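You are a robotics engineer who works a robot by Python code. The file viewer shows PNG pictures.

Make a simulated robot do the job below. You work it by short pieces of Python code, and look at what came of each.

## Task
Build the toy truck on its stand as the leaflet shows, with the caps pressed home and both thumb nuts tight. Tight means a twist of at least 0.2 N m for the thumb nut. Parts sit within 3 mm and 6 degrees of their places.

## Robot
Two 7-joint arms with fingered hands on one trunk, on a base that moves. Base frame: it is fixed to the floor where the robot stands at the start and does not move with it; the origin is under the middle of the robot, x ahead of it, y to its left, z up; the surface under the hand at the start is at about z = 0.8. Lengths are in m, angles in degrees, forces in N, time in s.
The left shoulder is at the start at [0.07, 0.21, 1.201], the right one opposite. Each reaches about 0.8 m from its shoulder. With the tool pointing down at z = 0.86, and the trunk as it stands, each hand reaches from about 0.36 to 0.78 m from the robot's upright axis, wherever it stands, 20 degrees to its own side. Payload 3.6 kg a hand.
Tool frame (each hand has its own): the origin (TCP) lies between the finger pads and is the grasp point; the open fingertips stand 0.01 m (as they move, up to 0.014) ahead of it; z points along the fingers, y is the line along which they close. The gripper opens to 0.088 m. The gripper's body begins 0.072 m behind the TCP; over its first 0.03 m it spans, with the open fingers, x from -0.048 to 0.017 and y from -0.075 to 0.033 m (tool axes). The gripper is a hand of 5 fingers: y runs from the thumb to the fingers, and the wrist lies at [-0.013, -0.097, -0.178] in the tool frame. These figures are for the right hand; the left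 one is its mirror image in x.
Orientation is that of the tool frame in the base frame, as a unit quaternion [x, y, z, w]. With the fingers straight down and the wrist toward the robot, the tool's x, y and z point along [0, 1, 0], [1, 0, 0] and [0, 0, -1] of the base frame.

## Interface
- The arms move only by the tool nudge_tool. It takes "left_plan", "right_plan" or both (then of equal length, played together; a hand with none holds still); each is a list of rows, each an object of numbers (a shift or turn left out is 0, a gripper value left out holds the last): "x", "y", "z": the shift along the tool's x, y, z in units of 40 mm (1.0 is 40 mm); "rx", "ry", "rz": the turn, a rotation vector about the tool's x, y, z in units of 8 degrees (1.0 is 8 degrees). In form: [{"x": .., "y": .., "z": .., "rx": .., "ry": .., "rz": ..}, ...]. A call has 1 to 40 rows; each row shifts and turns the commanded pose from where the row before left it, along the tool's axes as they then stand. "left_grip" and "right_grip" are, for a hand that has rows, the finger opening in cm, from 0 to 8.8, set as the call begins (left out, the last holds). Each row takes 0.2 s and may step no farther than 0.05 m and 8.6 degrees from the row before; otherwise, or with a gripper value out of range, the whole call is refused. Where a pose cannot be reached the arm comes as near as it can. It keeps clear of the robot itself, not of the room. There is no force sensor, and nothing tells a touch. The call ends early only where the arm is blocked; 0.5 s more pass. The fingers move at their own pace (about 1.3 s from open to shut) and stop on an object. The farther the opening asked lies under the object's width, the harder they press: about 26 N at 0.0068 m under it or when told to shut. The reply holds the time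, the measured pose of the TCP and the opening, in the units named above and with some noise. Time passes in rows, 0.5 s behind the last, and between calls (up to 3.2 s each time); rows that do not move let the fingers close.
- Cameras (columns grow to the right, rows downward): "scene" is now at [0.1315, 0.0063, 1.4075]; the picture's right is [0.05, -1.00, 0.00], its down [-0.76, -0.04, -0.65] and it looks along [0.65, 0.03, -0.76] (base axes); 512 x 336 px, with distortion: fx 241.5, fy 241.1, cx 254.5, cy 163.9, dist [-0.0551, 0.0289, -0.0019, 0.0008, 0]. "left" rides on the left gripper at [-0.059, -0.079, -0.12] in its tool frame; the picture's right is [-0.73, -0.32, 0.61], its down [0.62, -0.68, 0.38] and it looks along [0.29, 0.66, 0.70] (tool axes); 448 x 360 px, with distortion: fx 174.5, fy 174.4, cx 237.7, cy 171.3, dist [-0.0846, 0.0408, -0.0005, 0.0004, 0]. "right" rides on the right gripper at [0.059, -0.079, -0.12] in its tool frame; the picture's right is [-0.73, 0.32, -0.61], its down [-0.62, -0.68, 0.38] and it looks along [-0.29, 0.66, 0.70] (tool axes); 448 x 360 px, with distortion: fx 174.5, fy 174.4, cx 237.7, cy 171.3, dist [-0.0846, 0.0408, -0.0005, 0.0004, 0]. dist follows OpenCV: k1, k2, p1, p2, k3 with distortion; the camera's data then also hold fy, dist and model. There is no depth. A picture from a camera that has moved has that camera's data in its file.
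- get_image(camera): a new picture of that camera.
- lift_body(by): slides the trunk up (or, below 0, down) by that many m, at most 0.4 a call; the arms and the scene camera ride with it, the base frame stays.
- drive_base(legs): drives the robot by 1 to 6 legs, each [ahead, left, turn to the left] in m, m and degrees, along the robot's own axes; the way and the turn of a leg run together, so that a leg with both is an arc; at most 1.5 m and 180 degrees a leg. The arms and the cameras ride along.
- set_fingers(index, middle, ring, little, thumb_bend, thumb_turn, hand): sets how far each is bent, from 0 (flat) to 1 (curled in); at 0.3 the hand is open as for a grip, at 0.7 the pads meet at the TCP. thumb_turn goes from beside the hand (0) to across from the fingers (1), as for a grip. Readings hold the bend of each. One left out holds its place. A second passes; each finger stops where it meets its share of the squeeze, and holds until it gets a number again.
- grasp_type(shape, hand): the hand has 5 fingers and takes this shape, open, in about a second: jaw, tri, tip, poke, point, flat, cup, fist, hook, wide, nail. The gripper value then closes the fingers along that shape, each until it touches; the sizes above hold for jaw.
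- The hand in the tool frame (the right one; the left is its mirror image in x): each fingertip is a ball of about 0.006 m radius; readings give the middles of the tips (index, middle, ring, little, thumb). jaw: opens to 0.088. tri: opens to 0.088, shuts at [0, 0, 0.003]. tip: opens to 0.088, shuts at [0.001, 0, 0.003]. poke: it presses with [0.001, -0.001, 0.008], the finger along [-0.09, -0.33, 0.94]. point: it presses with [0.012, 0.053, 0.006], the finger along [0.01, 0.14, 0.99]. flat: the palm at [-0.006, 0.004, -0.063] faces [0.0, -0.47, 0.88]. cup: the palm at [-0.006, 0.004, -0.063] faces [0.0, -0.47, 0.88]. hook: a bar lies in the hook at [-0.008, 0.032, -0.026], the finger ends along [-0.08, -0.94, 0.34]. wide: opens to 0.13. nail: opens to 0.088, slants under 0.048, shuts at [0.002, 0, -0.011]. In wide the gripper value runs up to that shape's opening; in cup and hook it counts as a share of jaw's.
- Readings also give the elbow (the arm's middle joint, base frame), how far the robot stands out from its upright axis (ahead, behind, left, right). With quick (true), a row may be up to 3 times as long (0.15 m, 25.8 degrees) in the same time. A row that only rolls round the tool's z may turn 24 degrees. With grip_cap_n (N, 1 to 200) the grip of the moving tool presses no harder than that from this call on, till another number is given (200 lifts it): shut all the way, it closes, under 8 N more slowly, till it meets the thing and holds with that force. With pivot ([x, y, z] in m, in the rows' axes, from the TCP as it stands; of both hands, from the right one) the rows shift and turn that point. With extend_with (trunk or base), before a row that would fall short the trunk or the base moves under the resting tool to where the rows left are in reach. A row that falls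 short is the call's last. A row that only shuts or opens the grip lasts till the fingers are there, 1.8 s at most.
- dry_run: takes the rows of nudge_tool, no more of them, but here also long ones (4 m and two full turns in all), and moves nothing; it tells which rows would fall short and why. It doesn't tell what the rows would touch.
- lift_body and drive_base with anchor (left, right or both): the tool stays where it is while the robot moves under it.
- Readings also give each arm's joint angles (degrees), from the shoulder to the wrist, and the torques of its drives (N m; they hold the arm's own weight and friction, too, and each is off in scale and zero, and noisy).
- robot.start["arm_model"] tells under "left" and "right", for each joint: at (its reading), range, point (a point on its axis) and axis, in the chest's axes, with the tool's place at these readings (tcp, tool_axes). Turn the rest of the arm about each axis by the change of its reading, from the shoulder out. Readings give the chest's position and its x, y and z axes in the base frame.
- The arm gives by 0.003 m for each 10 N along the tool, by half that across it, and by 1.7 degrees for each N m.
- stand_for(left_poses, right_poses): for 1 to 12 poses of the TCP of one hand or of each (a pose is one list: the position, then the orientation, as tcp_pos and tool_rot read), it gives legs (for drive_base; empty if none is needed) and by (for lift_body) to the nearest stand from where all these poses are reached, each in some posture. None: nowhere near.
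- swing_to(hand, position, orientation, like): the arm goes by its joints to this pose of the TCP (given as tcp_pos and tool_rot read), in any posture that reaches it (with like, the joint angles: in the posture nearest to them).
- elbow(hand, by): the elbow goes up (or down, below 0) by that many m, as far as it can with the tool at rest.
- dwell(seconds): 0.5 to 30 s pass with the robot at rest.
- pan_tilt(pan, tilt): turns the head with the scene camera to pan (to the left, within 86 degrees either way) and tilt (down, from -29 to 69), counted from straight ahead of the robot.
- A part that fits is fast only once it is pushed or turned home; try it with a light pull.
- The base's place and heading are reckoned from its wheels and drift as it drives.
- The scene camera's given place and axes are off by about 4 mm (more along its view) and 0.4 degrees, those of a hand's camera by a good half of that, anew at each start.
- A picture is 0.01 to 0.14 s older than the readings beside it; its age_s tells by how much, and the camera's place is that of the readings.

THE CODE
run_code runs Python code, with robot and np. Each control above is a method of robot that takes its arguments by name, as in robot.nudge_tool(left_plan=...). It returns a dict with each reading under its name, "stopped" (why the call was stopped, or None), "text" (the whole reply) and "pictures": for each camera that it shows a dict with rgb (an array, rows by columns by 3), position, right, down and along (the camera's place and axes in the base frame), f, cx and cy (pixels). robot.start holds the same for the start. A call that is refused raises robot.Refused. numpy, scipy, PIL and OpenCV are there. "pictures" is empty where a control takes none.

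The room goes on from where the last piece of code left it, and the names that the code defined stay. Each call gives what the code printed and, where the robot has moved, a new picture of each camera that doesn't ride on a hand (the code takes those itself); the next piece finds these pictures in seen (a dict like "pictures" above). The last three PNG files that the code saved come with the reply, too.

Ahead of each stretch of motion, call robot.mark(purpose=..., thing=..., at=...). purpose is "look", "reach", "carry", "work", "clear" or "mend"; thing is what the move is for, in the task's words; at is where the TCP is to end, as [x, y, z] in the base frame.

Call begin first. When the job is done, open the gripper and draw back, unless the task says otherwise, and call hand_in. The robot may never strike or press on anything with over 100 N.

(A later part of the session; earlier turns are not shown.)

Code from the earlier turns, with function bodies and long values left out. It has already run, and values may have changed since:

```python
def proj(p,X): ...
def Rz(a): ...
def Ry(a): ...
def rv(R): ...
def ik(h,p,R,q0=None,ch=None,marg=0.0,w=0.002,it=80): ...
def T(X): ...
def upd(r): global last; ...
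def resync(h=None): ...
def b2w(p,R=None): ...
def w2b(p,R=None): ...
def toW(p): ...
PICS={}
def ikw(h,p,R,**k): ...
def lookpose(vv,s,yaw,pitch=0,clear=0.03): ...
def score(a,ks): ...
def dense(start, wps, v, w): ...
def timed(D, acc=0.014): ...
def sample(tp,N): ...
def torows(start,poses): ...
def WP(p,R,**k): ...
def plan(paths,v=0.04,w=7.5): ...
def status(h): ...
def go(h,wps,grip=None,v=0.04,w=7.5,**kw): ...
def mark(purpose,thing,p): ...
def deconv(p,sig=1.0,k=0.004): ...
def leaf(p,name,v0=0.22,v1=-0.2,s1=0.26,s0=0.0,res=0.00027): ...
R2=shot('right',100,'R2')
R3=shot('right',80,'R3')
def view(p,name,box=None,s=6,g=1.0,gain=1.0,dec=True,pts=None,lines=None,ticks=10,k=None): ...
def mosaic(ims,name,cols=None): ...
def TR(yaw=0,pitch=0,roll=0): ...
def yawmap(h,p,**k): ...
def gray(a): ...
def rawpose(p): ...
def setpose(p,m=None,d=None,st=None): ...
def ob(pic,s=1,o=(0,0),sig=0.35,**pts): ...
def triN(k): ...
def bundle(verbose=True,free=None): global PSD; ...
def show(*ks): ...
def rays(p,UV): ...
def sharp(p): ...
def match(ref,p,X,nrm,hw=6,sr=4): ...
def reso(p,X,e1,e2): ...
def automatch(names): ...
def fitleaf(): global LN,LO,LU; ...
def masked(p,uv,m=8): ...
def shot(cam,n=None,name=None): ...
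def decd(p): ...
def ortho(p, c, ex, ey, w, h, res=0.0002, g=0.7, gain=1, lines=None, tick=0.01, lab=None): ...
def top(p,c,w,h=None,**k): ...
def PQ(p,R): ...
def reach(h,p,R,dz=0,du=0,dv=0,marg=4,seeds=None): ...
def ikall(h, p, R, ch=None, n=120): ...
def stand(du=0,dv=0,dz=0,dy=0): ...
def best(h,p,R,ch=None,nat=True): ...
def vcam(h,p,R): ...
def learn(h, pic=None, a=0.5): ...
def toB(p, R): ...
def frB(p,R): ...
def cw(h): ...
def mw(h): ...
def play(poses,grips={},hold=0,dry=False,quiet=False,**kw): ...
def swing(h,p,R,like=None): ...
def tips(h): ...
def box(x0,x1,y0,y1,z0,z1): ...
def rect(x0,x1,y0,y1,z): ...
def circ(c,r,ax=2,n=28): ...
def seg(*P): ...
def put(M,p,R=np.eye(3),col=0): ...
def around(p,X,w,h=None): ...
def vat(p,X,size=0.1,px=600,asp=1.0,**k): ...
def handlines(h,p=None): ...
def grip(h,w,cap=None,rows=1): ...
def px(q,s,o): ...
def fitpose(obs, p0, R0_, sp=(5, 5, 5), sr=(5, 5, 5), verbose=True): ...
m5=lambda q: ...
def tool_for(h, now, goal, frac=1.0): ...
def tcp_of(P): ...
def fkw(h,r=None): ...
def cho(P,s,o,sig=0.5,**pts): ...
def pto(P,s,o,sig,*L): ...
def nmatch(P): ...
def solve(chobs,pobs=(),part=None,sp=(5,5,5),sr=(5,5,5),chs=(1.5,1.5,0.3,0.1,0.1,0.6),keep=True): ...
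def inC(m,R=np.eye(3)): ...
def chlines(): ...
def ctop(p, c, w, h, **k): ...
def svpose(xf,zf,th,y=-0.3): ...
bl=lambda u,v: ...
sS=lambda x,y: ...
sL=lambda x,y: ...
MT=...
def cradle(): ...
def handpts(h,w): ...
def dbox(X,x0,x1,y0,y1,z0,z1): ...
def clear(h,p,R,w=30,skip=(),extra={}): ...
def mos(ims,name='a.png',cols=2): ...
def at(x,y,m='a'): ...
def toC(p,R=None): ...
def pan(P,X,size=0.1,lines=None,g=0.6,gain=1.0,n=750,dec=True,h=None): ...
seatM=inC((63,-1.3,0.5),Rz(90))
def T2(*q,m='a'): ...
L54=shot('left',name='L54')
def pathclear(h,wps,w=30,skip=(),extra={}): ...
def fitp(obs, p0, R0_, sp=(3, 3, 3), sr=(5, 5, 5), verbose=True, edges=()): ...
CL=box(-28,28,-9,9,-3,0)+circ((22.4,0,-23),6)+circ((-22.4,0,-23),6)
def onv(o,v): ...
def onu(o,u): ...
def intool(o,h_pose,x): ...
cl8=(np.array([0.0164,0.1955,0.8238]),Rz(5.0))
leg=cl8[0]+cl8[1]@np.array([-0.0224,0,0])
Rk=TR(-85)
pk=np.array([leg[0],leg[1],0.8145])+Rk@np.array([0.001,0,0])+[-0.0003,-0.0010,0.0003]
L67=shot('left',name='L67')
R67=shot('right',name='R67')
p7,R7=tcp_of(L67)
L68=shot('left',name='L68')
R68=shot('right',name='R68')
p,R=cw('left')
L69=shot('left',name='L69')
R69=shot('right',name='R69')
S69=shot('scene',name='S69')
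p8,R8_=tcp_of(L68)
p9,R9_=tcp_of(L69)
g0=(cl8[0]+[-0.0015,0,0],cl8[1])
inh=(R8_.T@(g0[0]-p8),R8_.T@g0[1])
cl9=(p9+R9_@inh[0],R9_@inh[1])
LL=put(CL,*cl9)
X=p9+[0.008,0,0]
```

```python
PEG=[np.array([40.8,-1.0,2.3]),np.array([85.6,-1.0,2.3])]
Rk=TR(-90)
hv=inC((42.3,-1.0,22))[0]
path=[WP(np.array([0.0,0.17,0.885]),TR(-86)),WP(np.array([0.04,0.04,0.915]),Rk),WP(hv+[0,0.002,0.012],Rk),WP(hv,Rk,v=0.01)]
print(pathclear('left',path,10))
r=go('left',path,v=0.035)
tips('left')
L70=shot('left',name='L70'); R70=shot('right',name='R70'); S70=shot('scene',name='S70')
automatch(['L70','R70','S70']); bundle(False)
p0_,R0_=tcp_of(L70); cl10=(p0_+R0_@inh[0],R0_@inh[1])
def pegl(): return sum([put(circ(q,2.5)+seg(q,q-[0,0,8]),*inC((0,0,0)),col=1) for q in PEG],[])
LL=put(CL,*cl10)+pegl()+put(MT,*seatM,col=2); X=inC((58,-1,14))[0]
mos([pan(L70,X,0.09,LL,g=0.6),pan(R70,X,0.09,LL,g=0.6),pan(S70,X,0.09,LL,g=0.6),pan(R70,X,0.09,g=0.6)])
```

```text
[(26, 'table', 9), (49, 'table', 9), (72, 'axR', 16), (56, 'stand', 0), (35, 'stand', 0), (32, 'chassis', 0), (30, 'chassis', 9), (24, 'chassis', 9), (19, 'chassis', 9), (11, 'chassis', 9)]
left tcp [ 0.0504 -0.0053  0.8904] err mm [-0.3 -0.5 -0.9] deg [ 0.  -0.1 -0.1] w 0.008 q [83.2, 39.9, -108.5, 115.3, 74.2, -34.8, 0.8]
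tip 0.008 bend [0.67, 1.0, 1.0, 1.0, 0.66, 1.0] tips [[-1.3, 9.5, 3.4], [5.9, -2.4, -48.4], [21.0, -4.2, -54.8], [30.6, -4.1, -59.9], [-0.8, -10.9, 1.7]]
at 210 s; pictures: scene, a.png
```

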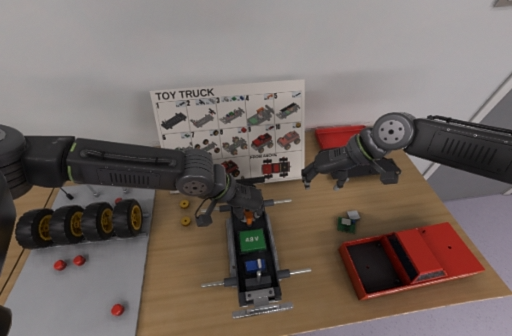

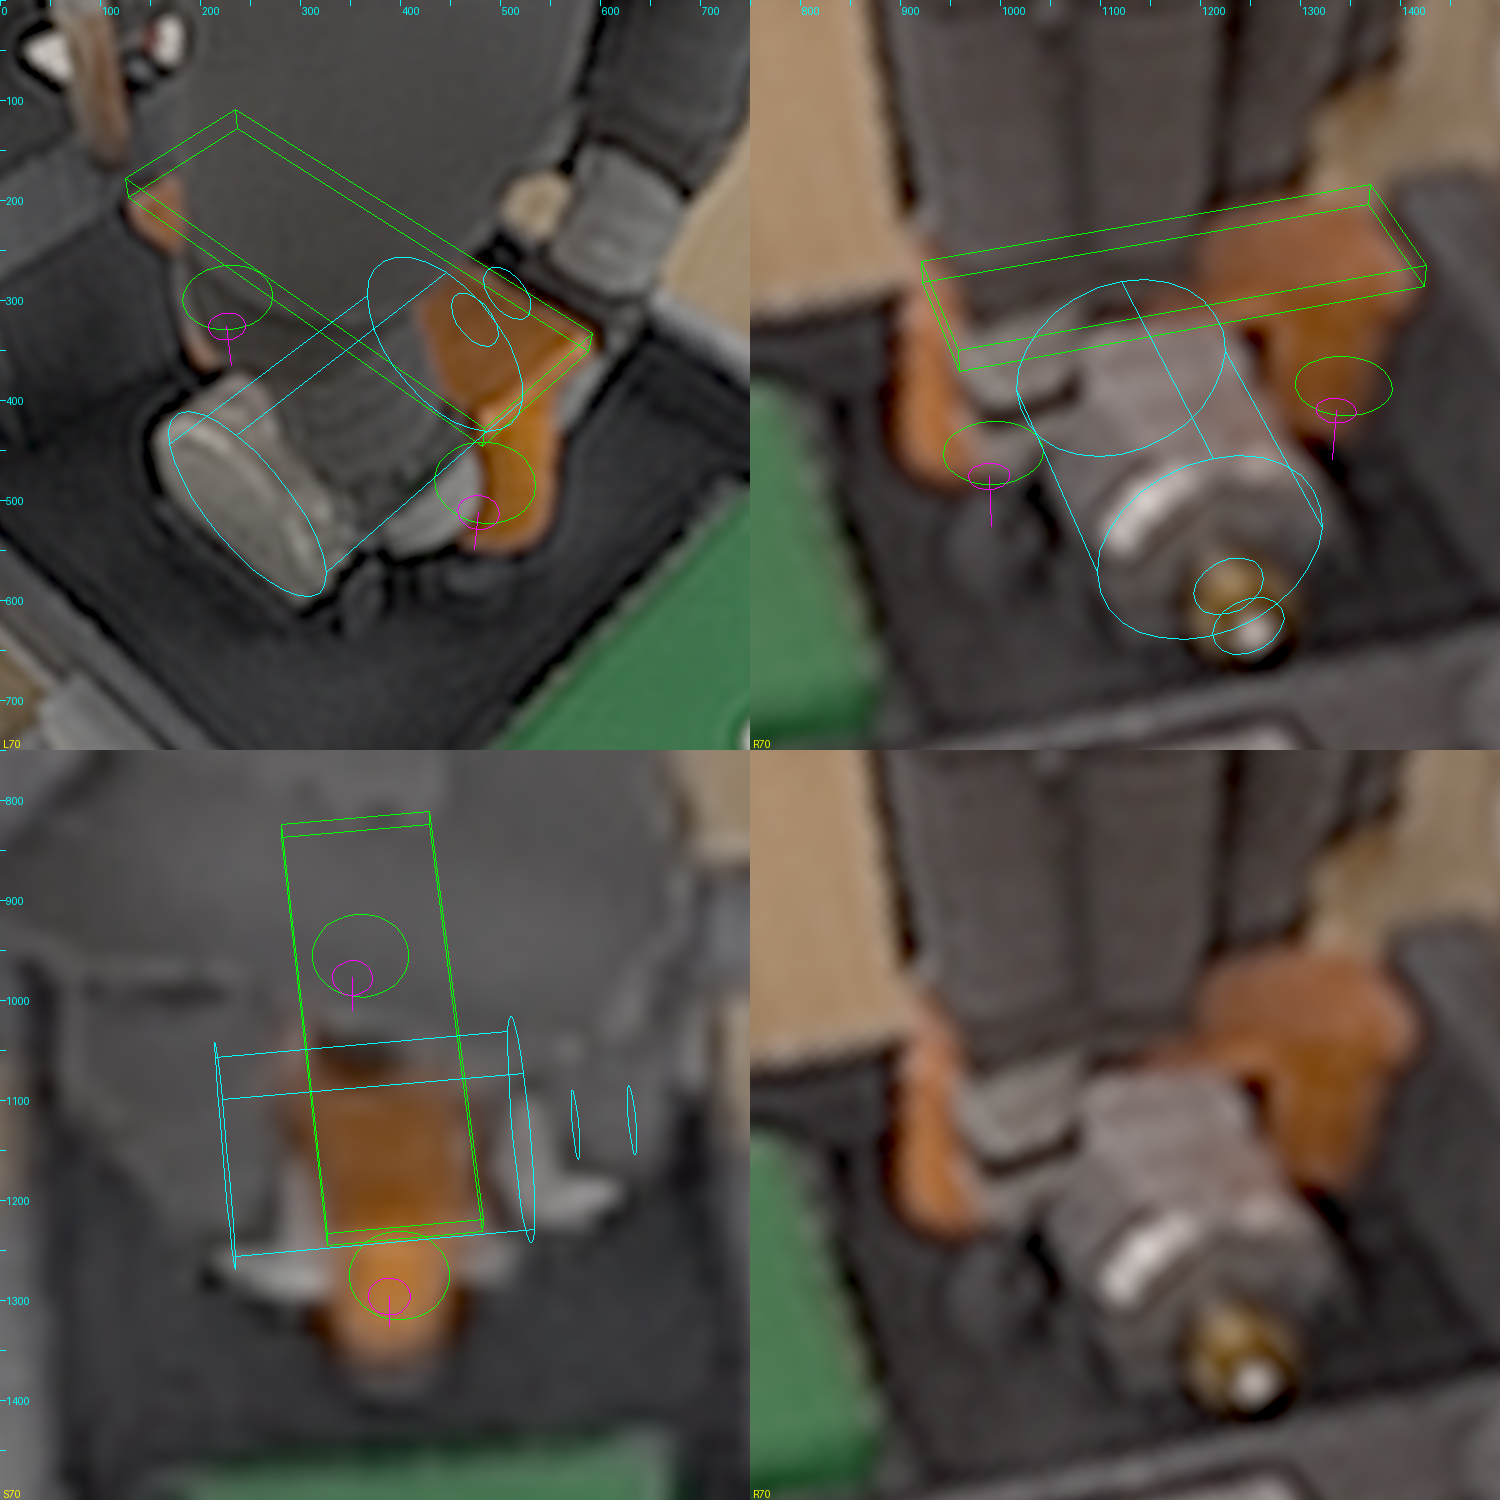

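```python
CL=box(-28,28,-9,9,-3,0)+circ((22.4,0,-23.5),5.8)+circ((-22.4,0,-23.5),5.8)
cl10=fitp([((-28,9,0),at(483,418),0.6),((-28,-9,0),at(598,333),0.6),((28,9,0),at(130,198),0.5),((-22.4,0,-23.5),at(505,508),0.4),
 ((28,9,0),at(1362,205),0.6),((28,-9,0),at(1422,278),0.5),((-28,9,0),at(905,245),0.6),((22.4,0,-23.5),at(1322,415),0.4),((-22.4,0,-23.5),at(938,462),0.4),
 ((-28,0,0),at(400,1222),0.5),((-22.4,0,-23.5),at(390,1312),0.4)],*cl10,sp=(5,5,5),sr=(10,10,10))
q,Rq_=toC(*cl10); print(q,rv(Rq_))
for s in (-1,1): print(q+Rq_@np.array([s*22.4,0,-23.5]))
LL=put(CL,*cl10)+pegl()
mos([pan(L70,X,0.09,LL,g=0.6),pan(R70,X,0.09,LL,g=0.6),pan(S70,X,0.09,LL,g=0.6),pan(L70,X,0.09,g=0.45)],'b.png')
```

```text
d [-1.5  0.5 -0.7  1.2  5.5 -1.1] sd [0.2 0.3 0.3 1.1 0.5 0.6] res [ 2.2 -0.4  0.4 -0.3  2.2 -1.2 -2.5  0.4 -0.6 -0.1 -2.6  0.5  0.4  0.1 -0.6 -2.1  5.3  0.3 -0.2  0.8  0.  -1.6]
[62.0507 -1.626  29.2398] [ 1.2196  5.4457 -0.9128]
[37.5287 -0.7752  7.9805]
[82.1208 -1.4425  3.7218]
at 210 s; pictures: b.png
```

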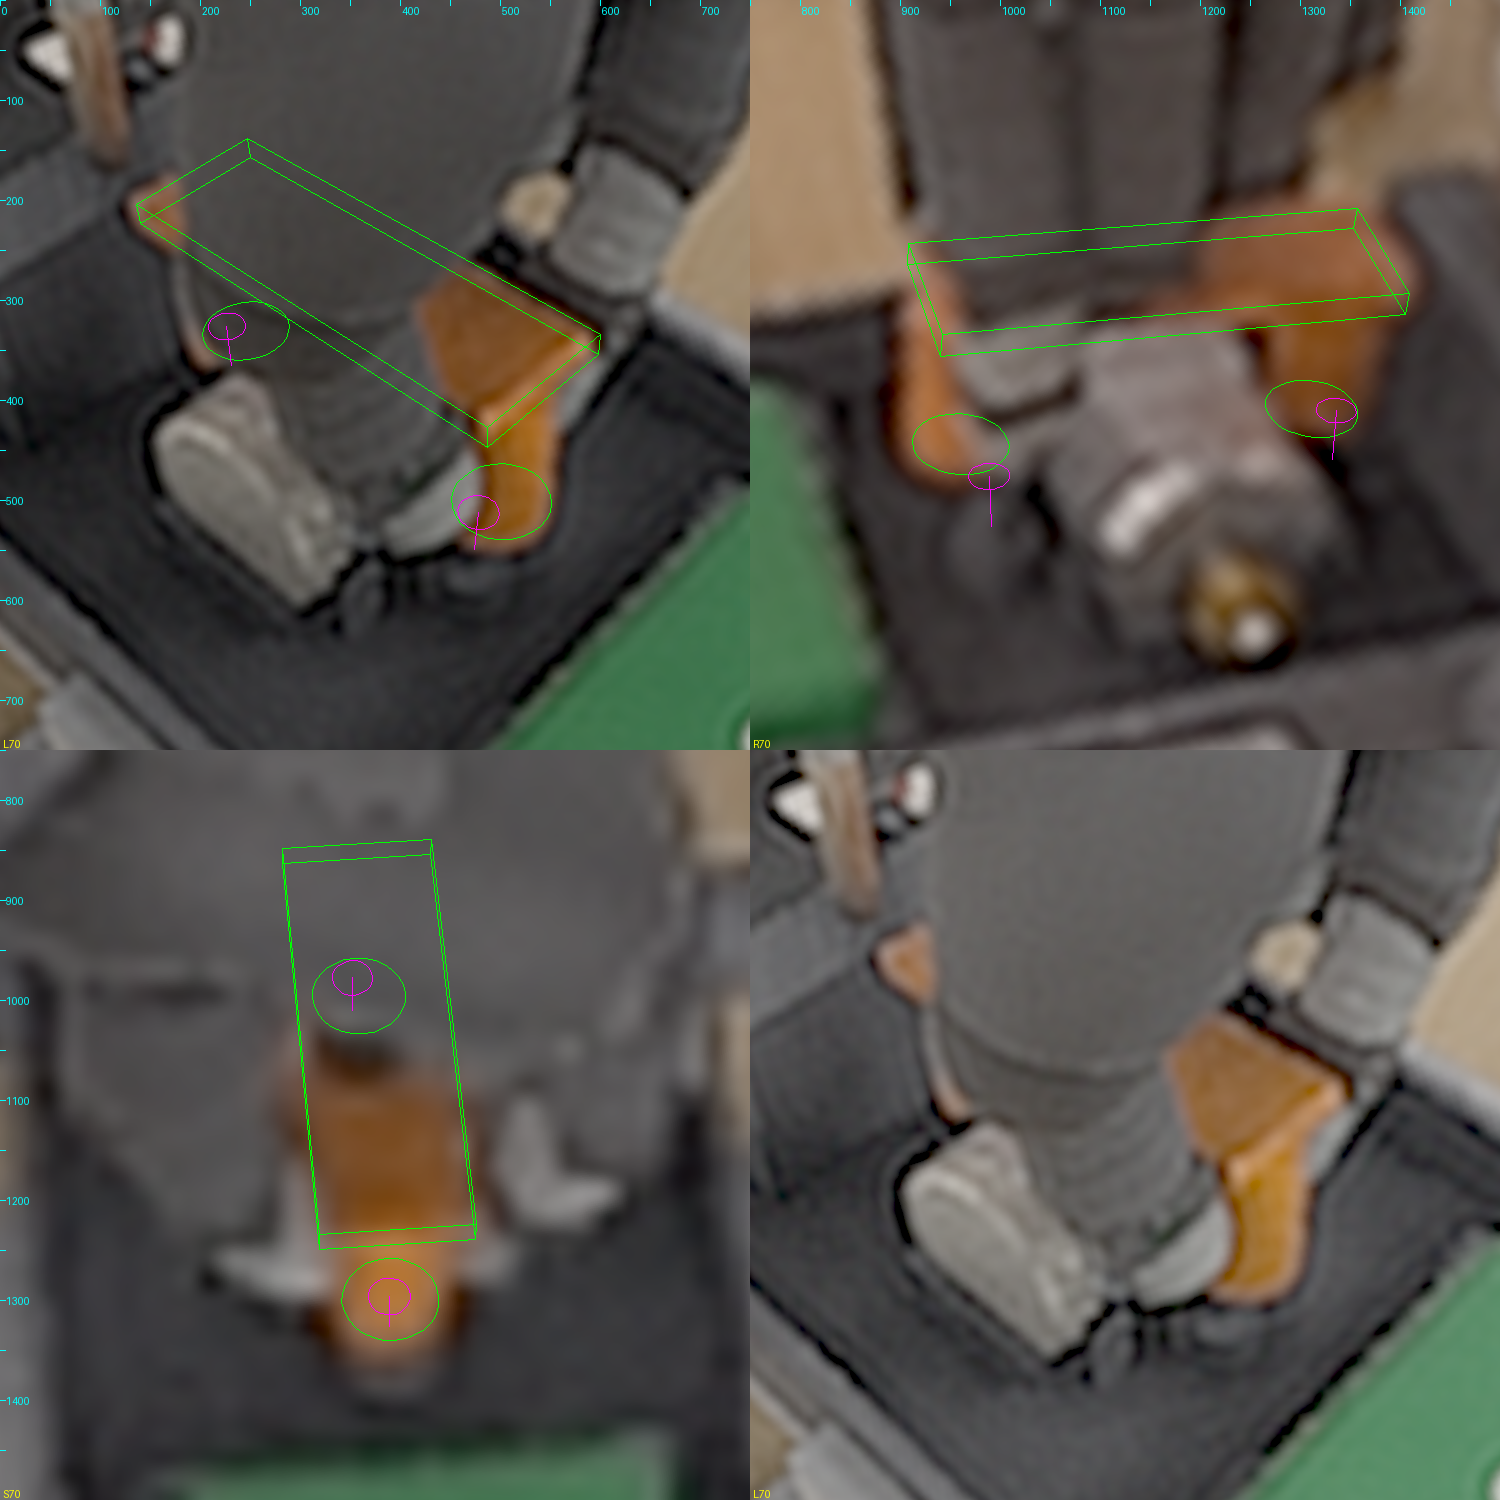

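```python
goal=inC((63.3,-1.0,29.0))
pt,Rt=tool_for('left',cl10,goal)
print((pt-cw('left')[0])*1000)
r=go('left',[WP(pt,Rt)],v=0.004,w=3)
L71=shot('left',name='L71'); R71=shot('right',name='R71'); S71=shot('scene',name='S71')
automatch(['L71','R71','S71']); bundle(False)
inh=(R0_.T@(cl10[0]-p0_),R0_.T@cl10[1])
p1_,R1_=tcp_of(L71); cl11=(p1_+R1_@inh[0],R1_@inh[1])
q,Rq_=toC(*cl11); print(q,rv(Rq_))
LL=put(CL,*cl11)+pegl()
mos([pan(L71,X,0.09,LL,g=0.6),pan(R71,X,0.09,LL,g=0.6),pan(S71,X,0.09,LL,g=0.6),pan(R71,X,0.09,g=0.6)])
```

```text
[ 2.0187  0.1449 -2.0901]
left tcp [ 0.0545 -0.0035  0.8895] err mm [1.8 1.1 0.3] deg [-0.1 -0.1 -0. ] w 0.008 q [81.0, 41.3, -107.4, 118.6, 60.7, -35.4, 8.9]
[63.4486 -0.0892 30.352 ] [-0.2643  0.0326 -0.0184]
at 211 s; pictures: scene, a.png
```

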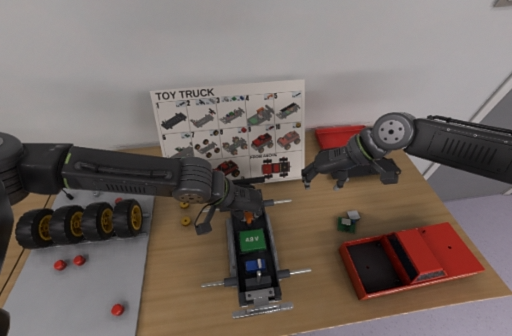

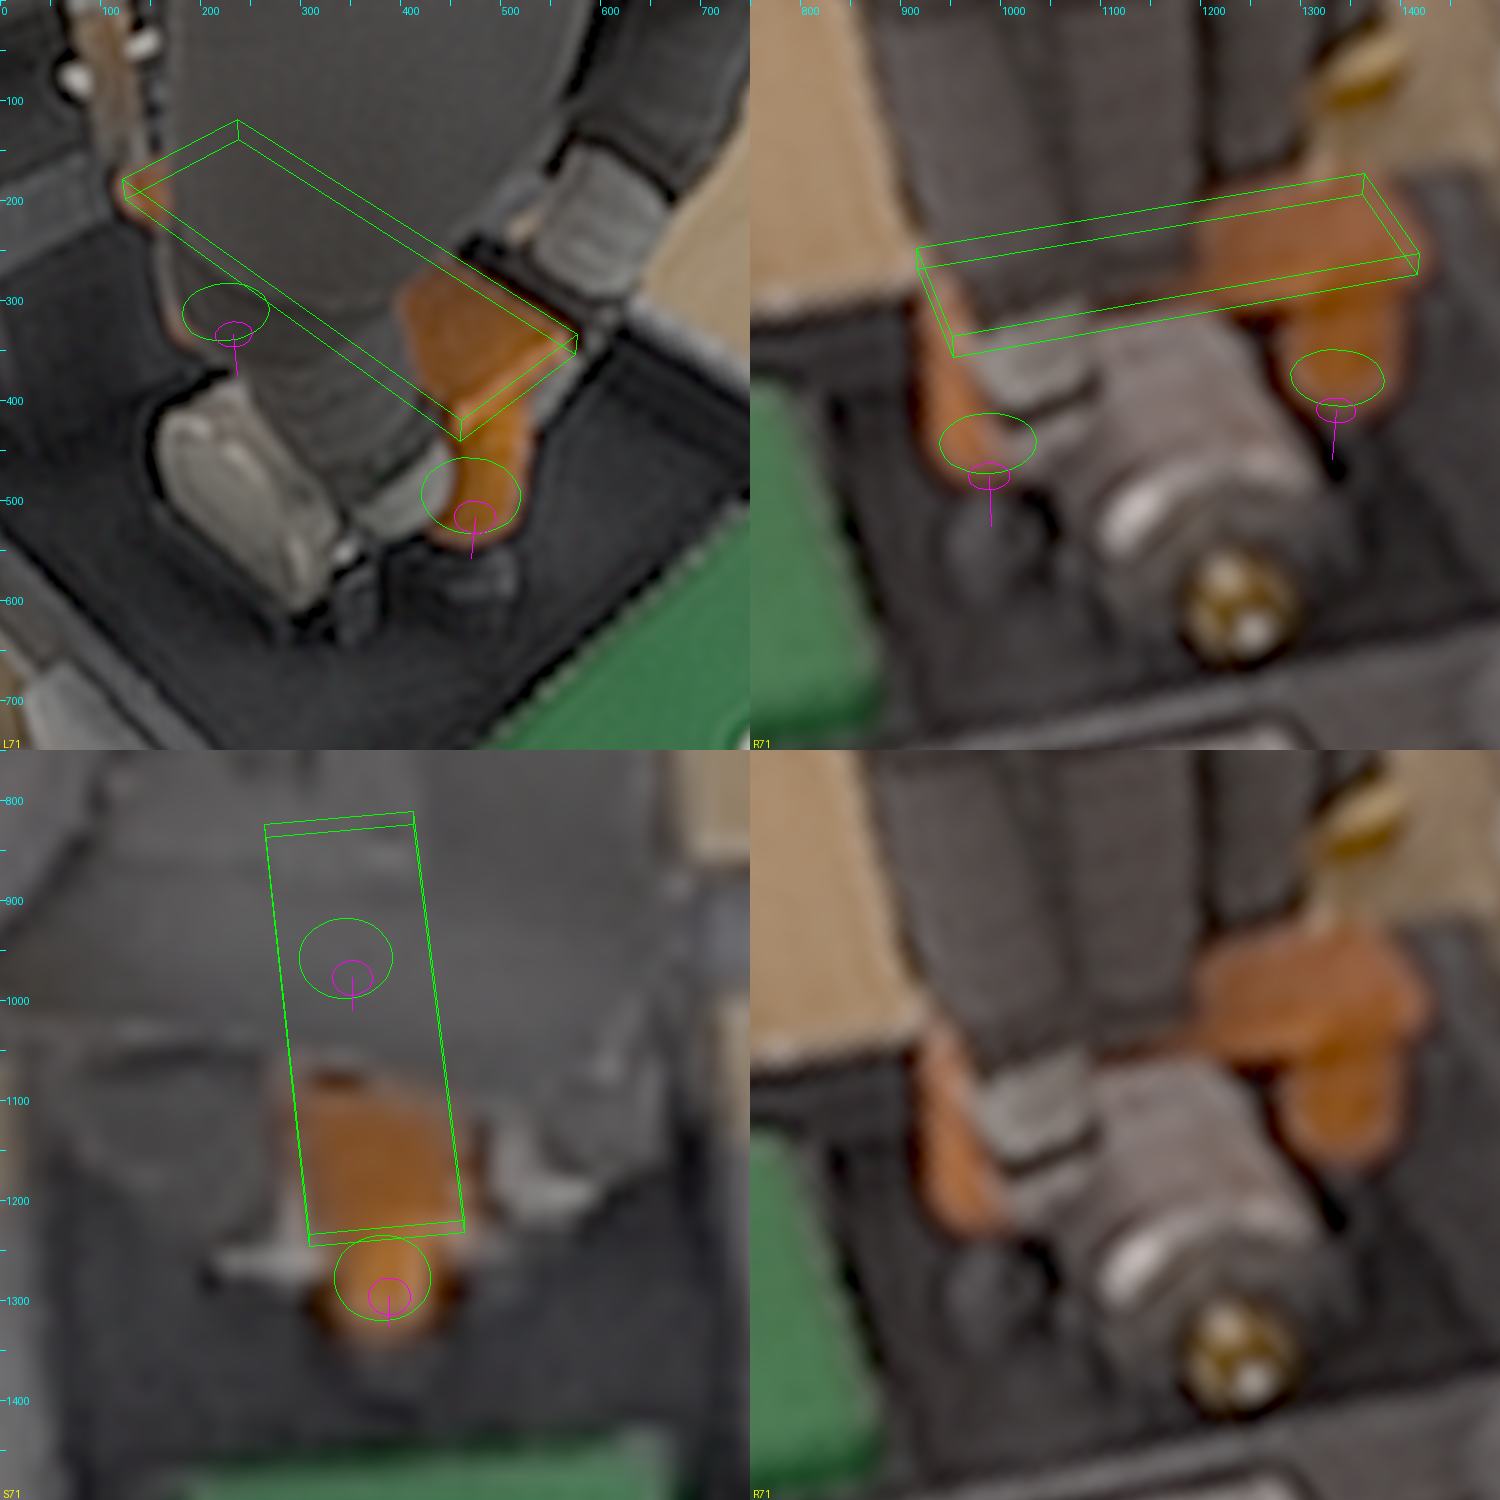

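```python
p,R=cw('left')
r=go('left',[WP(p+[0.0,-0.0011,-0.002],R),WP(p+[0.0,-0.0011,-0.0085],R)],v=0.003)
L72=shot('left',name='L72'); R72=shot('right',name='R72'); S72=shot('scene',name='S72')
automatch(['L72','R72','S72']); bundle(False)
p2_,R2_=tcp_of(L72); cl12=(p2_+R2_@inh[0],R2_@inh[1])
q,Rq_=toC(*cl12); print(q,rv(Rq_))
LL=put(CL,*cl12)+pegl()
mos([pan(L72,X,0.09,LL,g=0.6),pan(R72,X,0.09,LL,g=0.6),pan(S72,X,0.09,LL,g=0.6),pan(R72,X,0.09,g=0.6)])
```

```text
left tcp [ 0.0527 -0.0053  0.8815] err mm [0.  0.5 0.8] deg [-0.1 -0.2 -0. ] w 0.008 q [79.8, 40.9, -107.6, 117.8, 59.3, -34.9, 9.1]
[62.8433 -1.0753 22.3574] [-0.2711 -0.0395  0.024 ]
at 212 s; pictures: scene, a.png
```

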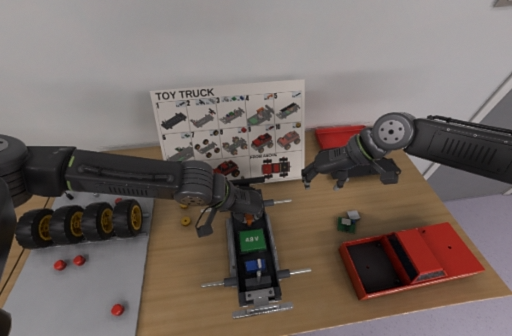

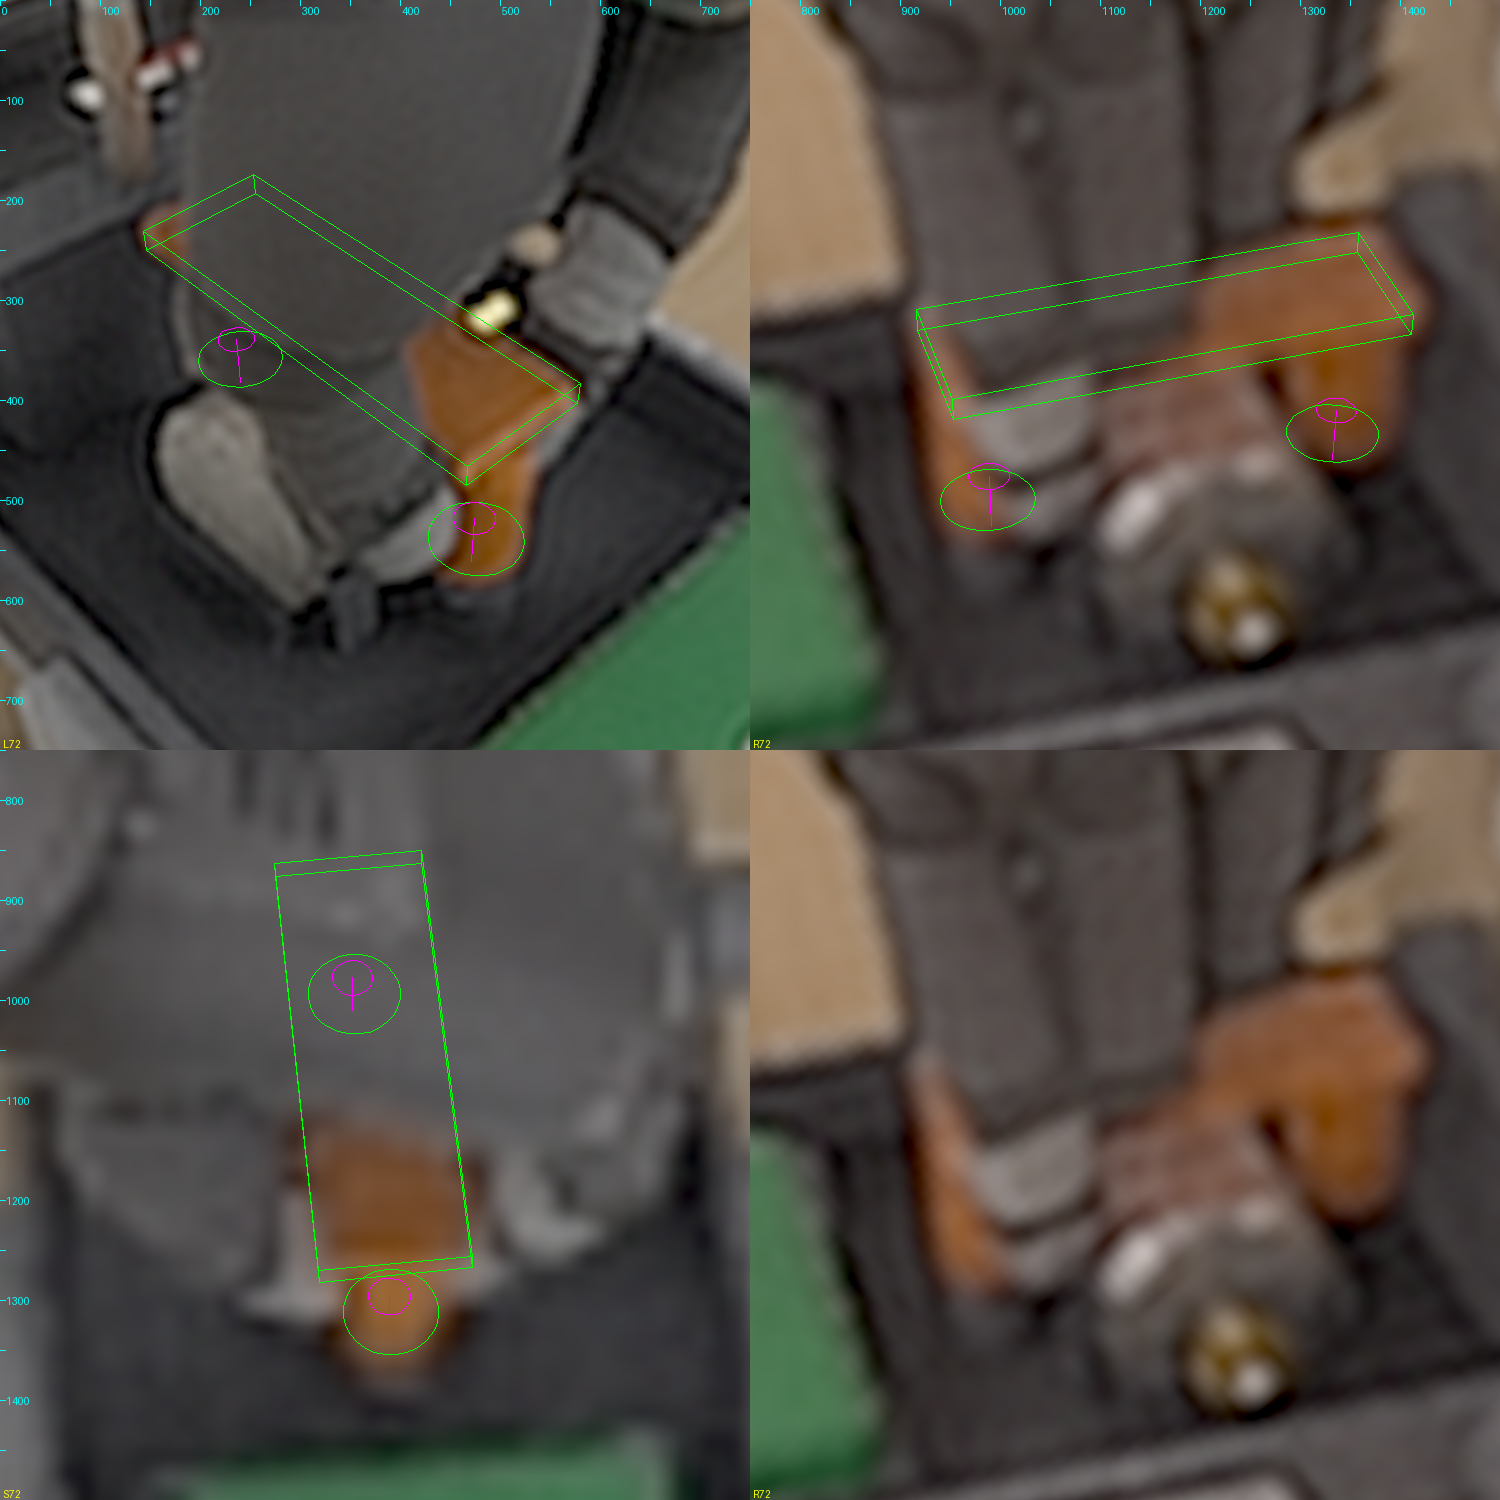

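```python
p,R=cw('left')
top_=inC((64.0,-1.0,37))[0]
mark('work','clamp',inC((64,-1,26))[0])
r=go('left',[WP(p+[0,0,-0.002],R)],v=0.003)
r=grip('left',3.2,26)
r=go('left',[WP(p+[0.002,0,0.020],R),WP(top_,TR(-90))],v=0.014)
L73=shot('left',name='L73'); R73=shot('right',name='R73'); S73=shot('scene',name='S73')
automatch(['L73','R73','S73']); bundle(False)
seatC=inC((63.3,-1.0,17.5))
LL=put(CL,*seatC)
mos([pan(L73,X,0.09,LL,g=0.6),pan(R73,X,0.09,LL,g=0.6),pan(S73,X,0.09,LL,g=0.6),pan(R73,X,0.09,g=0.6)])
```

```text
left tcp [ 0.0519 -0.0053  0.8796] err mm [-0.9  0.4  0.9] deg [-0.1 -0.1  0.1] w 0.008 q [79.5, 40.8, -107.6, 117.8, 58.9, -34.9, 9.4]
left tcp [ 0.0521 -0.0056  0.8793] err mm [-0.7  0.1  0.6] deg [-0.1 -0.2 -0. ] w 0.0317 q [79.4, 40.8, -107.6, 117.7, 58.9, -34.9, 9.3]
tip 0.0317 bend [0.55, 0.93, 0.95, 0.97, 0.57, 1.0] tips [[-0.8, 22.1, 2.4], [7.3, -2.6, -39.6], [21.5, -4.7, -46.6], [31.4, -7.4, -53.2], [0.1, -23.2, 3.5]]
left tcp [ 0.0728 -0.0046  0.9058] err mm [ 0.4  0.2 -0.5] deg [-0.1  0.1 -0.1] w 0.0318 q [85.7, 39.6, -108.1, 112.0, 82.2, -35.1, -5.9]
at 216 s; pictures: scene, a.png
```

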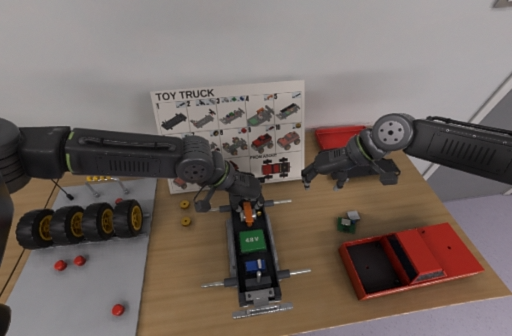

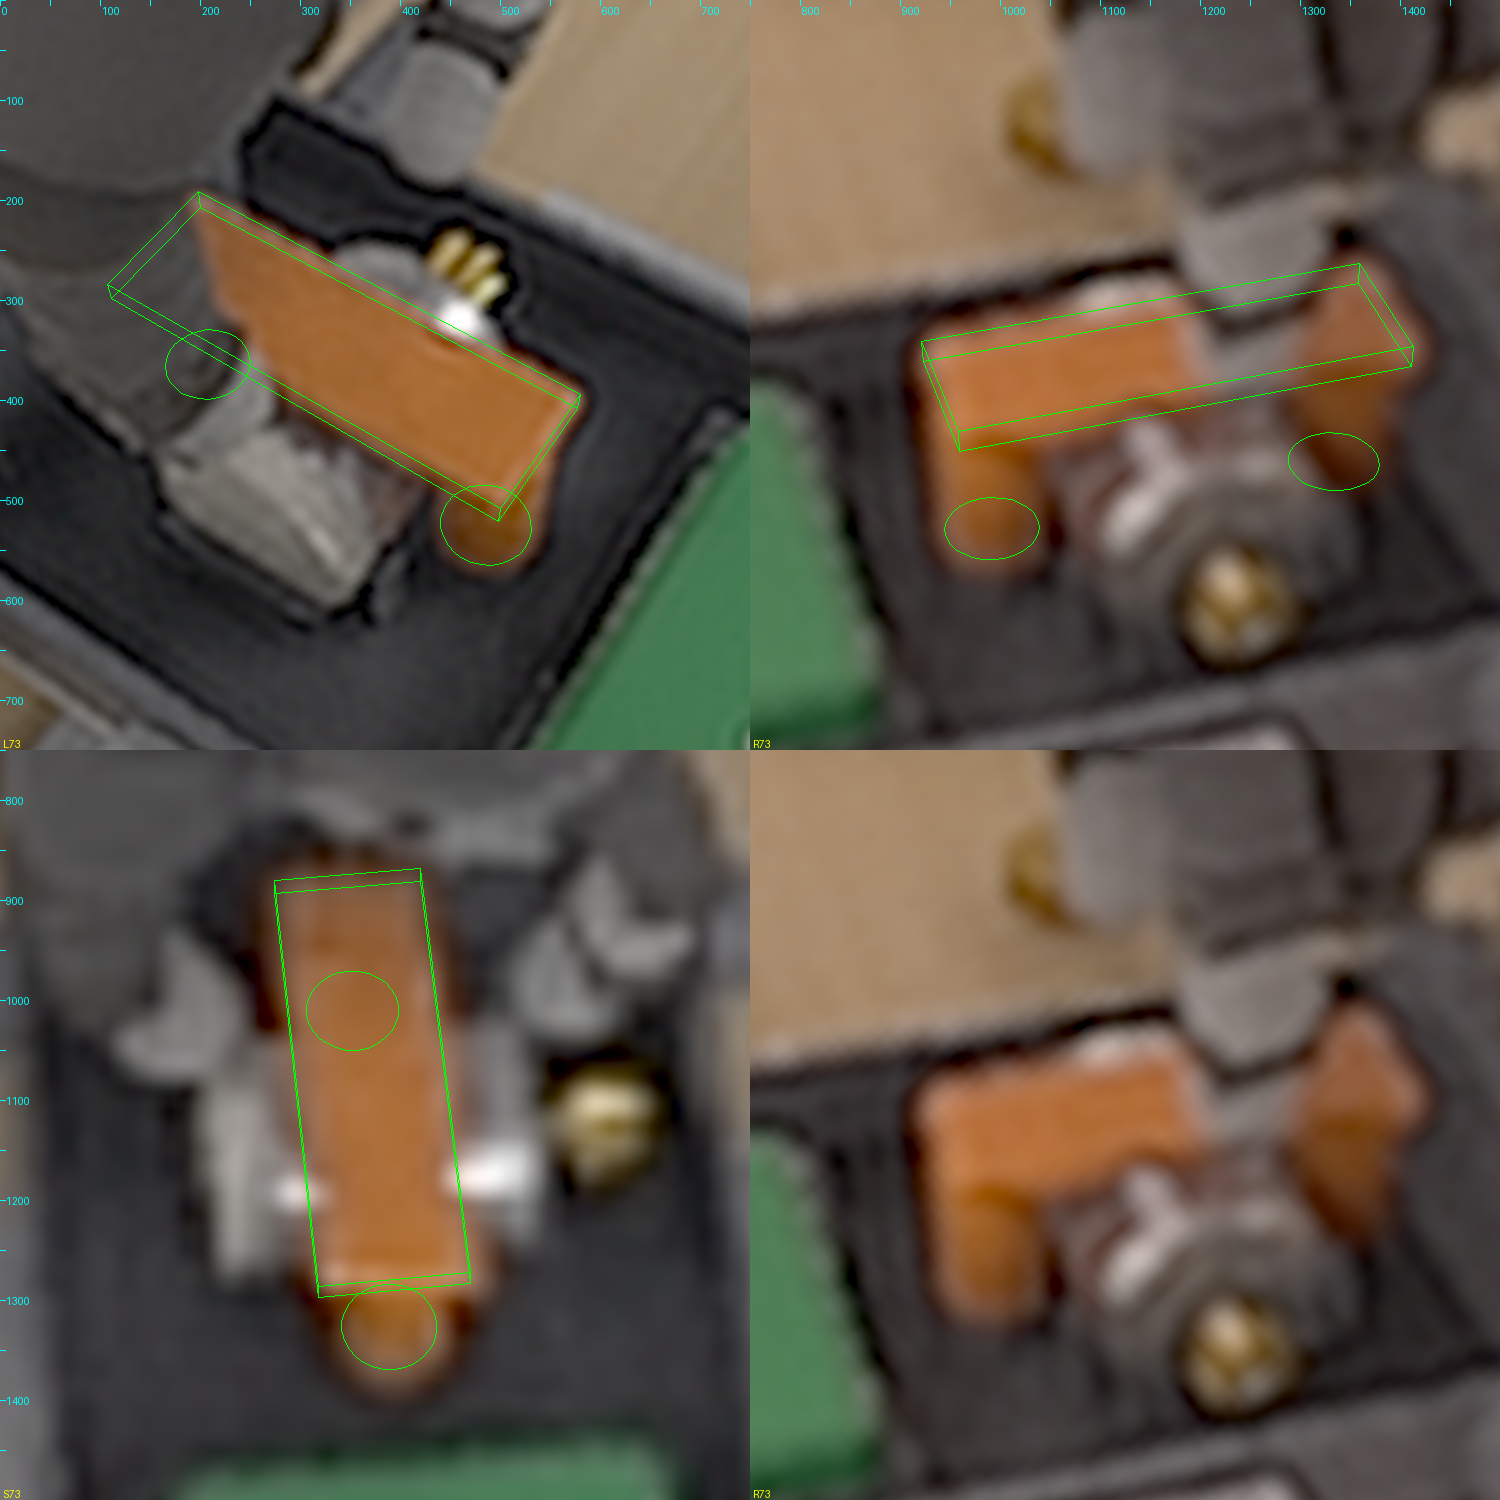

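```python
p,R=cw('left')
r=go('left',[WP(inC((64,-1,31))[0],R),WP(inC((64,-1,21.5))[0],R,v=0.003)],grip=0,v=0.003,hold=1)
tips('left')
L74=shot('left',name='L74'); R74=shot('right',name='R74')
automatch(['L74','R74']); bundle(False)
print(toC(tcp_of(L74)[0]))
mos([pan(L74,X,0.09,LL,g=0.6),pan(R74,X,0.09,LL,g=0.6)])
```

```text
left tcp [ 0.0722 -0.0056  0.8954] err mm [-0.2 -0.8  4.6] deg [-0.2 -0.   0. ] w 0.0 q [84.2, 39.2, -108.4, 111.0, 81.1, -34.2, -6.1]
tip 0.0 bend [0.67, 0.96, 0.97, 0.99, 0.7, 1.0] tips [[-0.8, 7.2, 4.0], [6.5, -3.0, -43.8], [20.9, -6.7, -49.3], [29.9, -7.6, -54.7], [-0.2, -7.0, 3.0]]
[63.3823 -1.8391 25.4342]
at 218 s; pictures: scene, a.png
```

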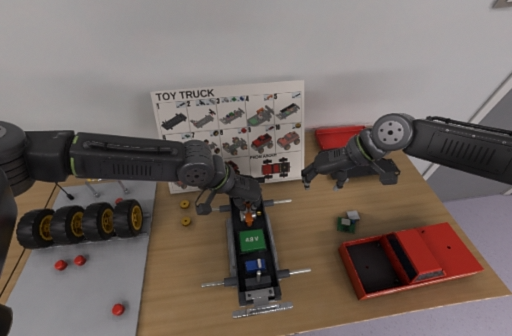

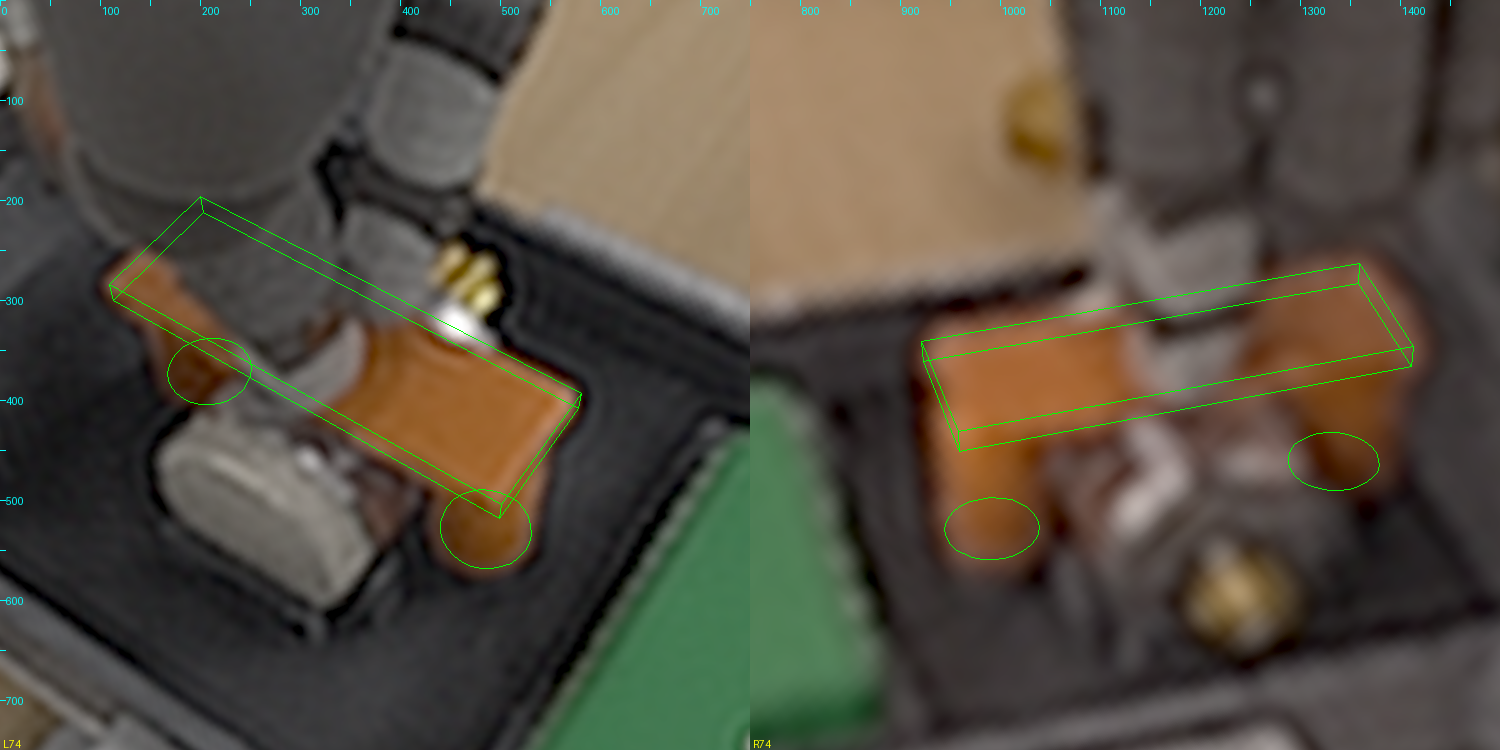

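```python
Xd=np.array([0.20,-0.39,0.815])
cands=[(n,round(float(np.linalg.norm(P['position']-Xd)),2)) for n,P in PICS.items() if (Xd-P['position'])@P['along']>0.05 and (lambda q:20<q[0]<P['rgb'].shape[1]-20 and 20<q[1]<P['rgb'].shape[0]-20)(proj(P,Xd).ravel())]
print(sorted(cands,key=lambda x:x[1])[:30])
leaf(deconv(R3),'b.png',v0=0.215,v1=0.115,s1=0.175,s0=0.085,res=0.0001)
leaf(deconv(R3),'c.png',v0=-0.10,v1=-0.20,s1=0.245,s0=0.155,res=0.0001)
```

```text
[('R26', 0.21), ('R27', 0.21), ('R25', 0.23), ('R30', 0.25), ('R31', 0.25), ('R32', 0.26), ('R29', 0.28), ('R20', 0.32), ('R3', 0.43), ('R2', 0.53), ('L70', 0.54), ('L72', 0.54), ('L73', 0.54), ('L74', 0.54), ('R34', 0.55), ('R35', 0.55), ('R36', 0.55), ('R37', 0.55), ('L71', 0.55), ('R28', 0.56), ('R33', 0.56), ('R0', 0.6), ('L44', 0.61), ('L45', 0.61), ('L46', 0.62), ('L43', 0.64), ('R1', 0.69), ('L19', 0.71), ('L20', 0.71), ('L21', 0.71)]
at 218 s; pictures: b.png, c.png
```

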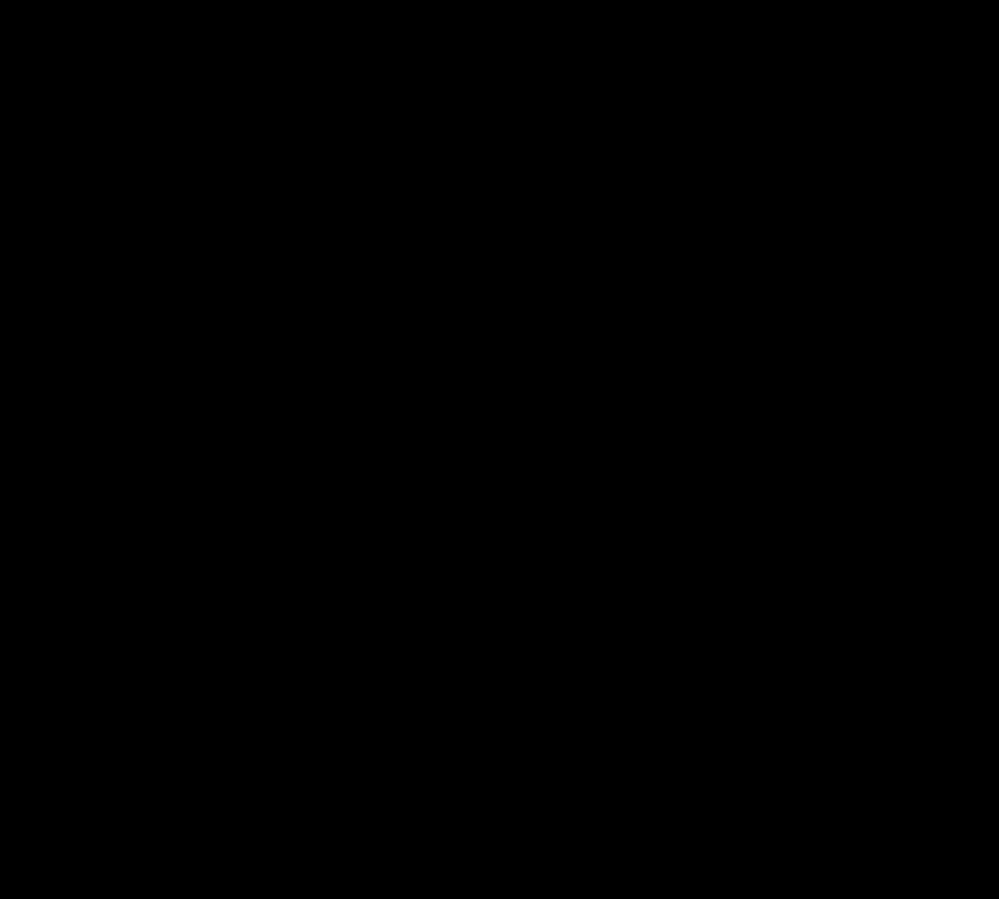

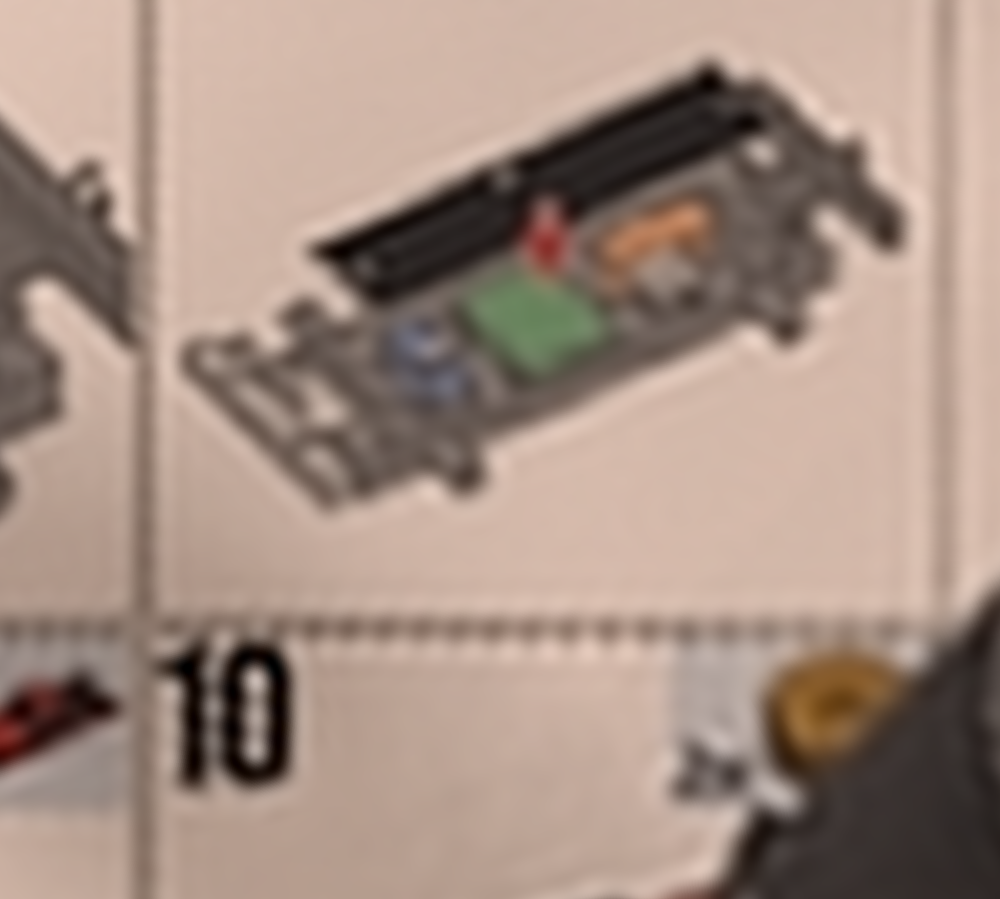

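```python
leaf(deconv(R2),'b.png',v0=0.215,v1=0.115,s1=0.175,s0=0.085,res=0.0001)
ims=[top(PICS[n],np.array([0.20,-0.39,0.815]),0.30,0.12,res=0.0002,g=0.5) for n in ('R26','R25','R30','R20')]
mosaic(ims,'a.png',1)
leaf(deconv(L54),'c.png',v0=0.215,v1=0.115,s1=0.175,s0=0.085,res=0.0001)
```

```text
at 218 s; pictures: b.png, c.png
```

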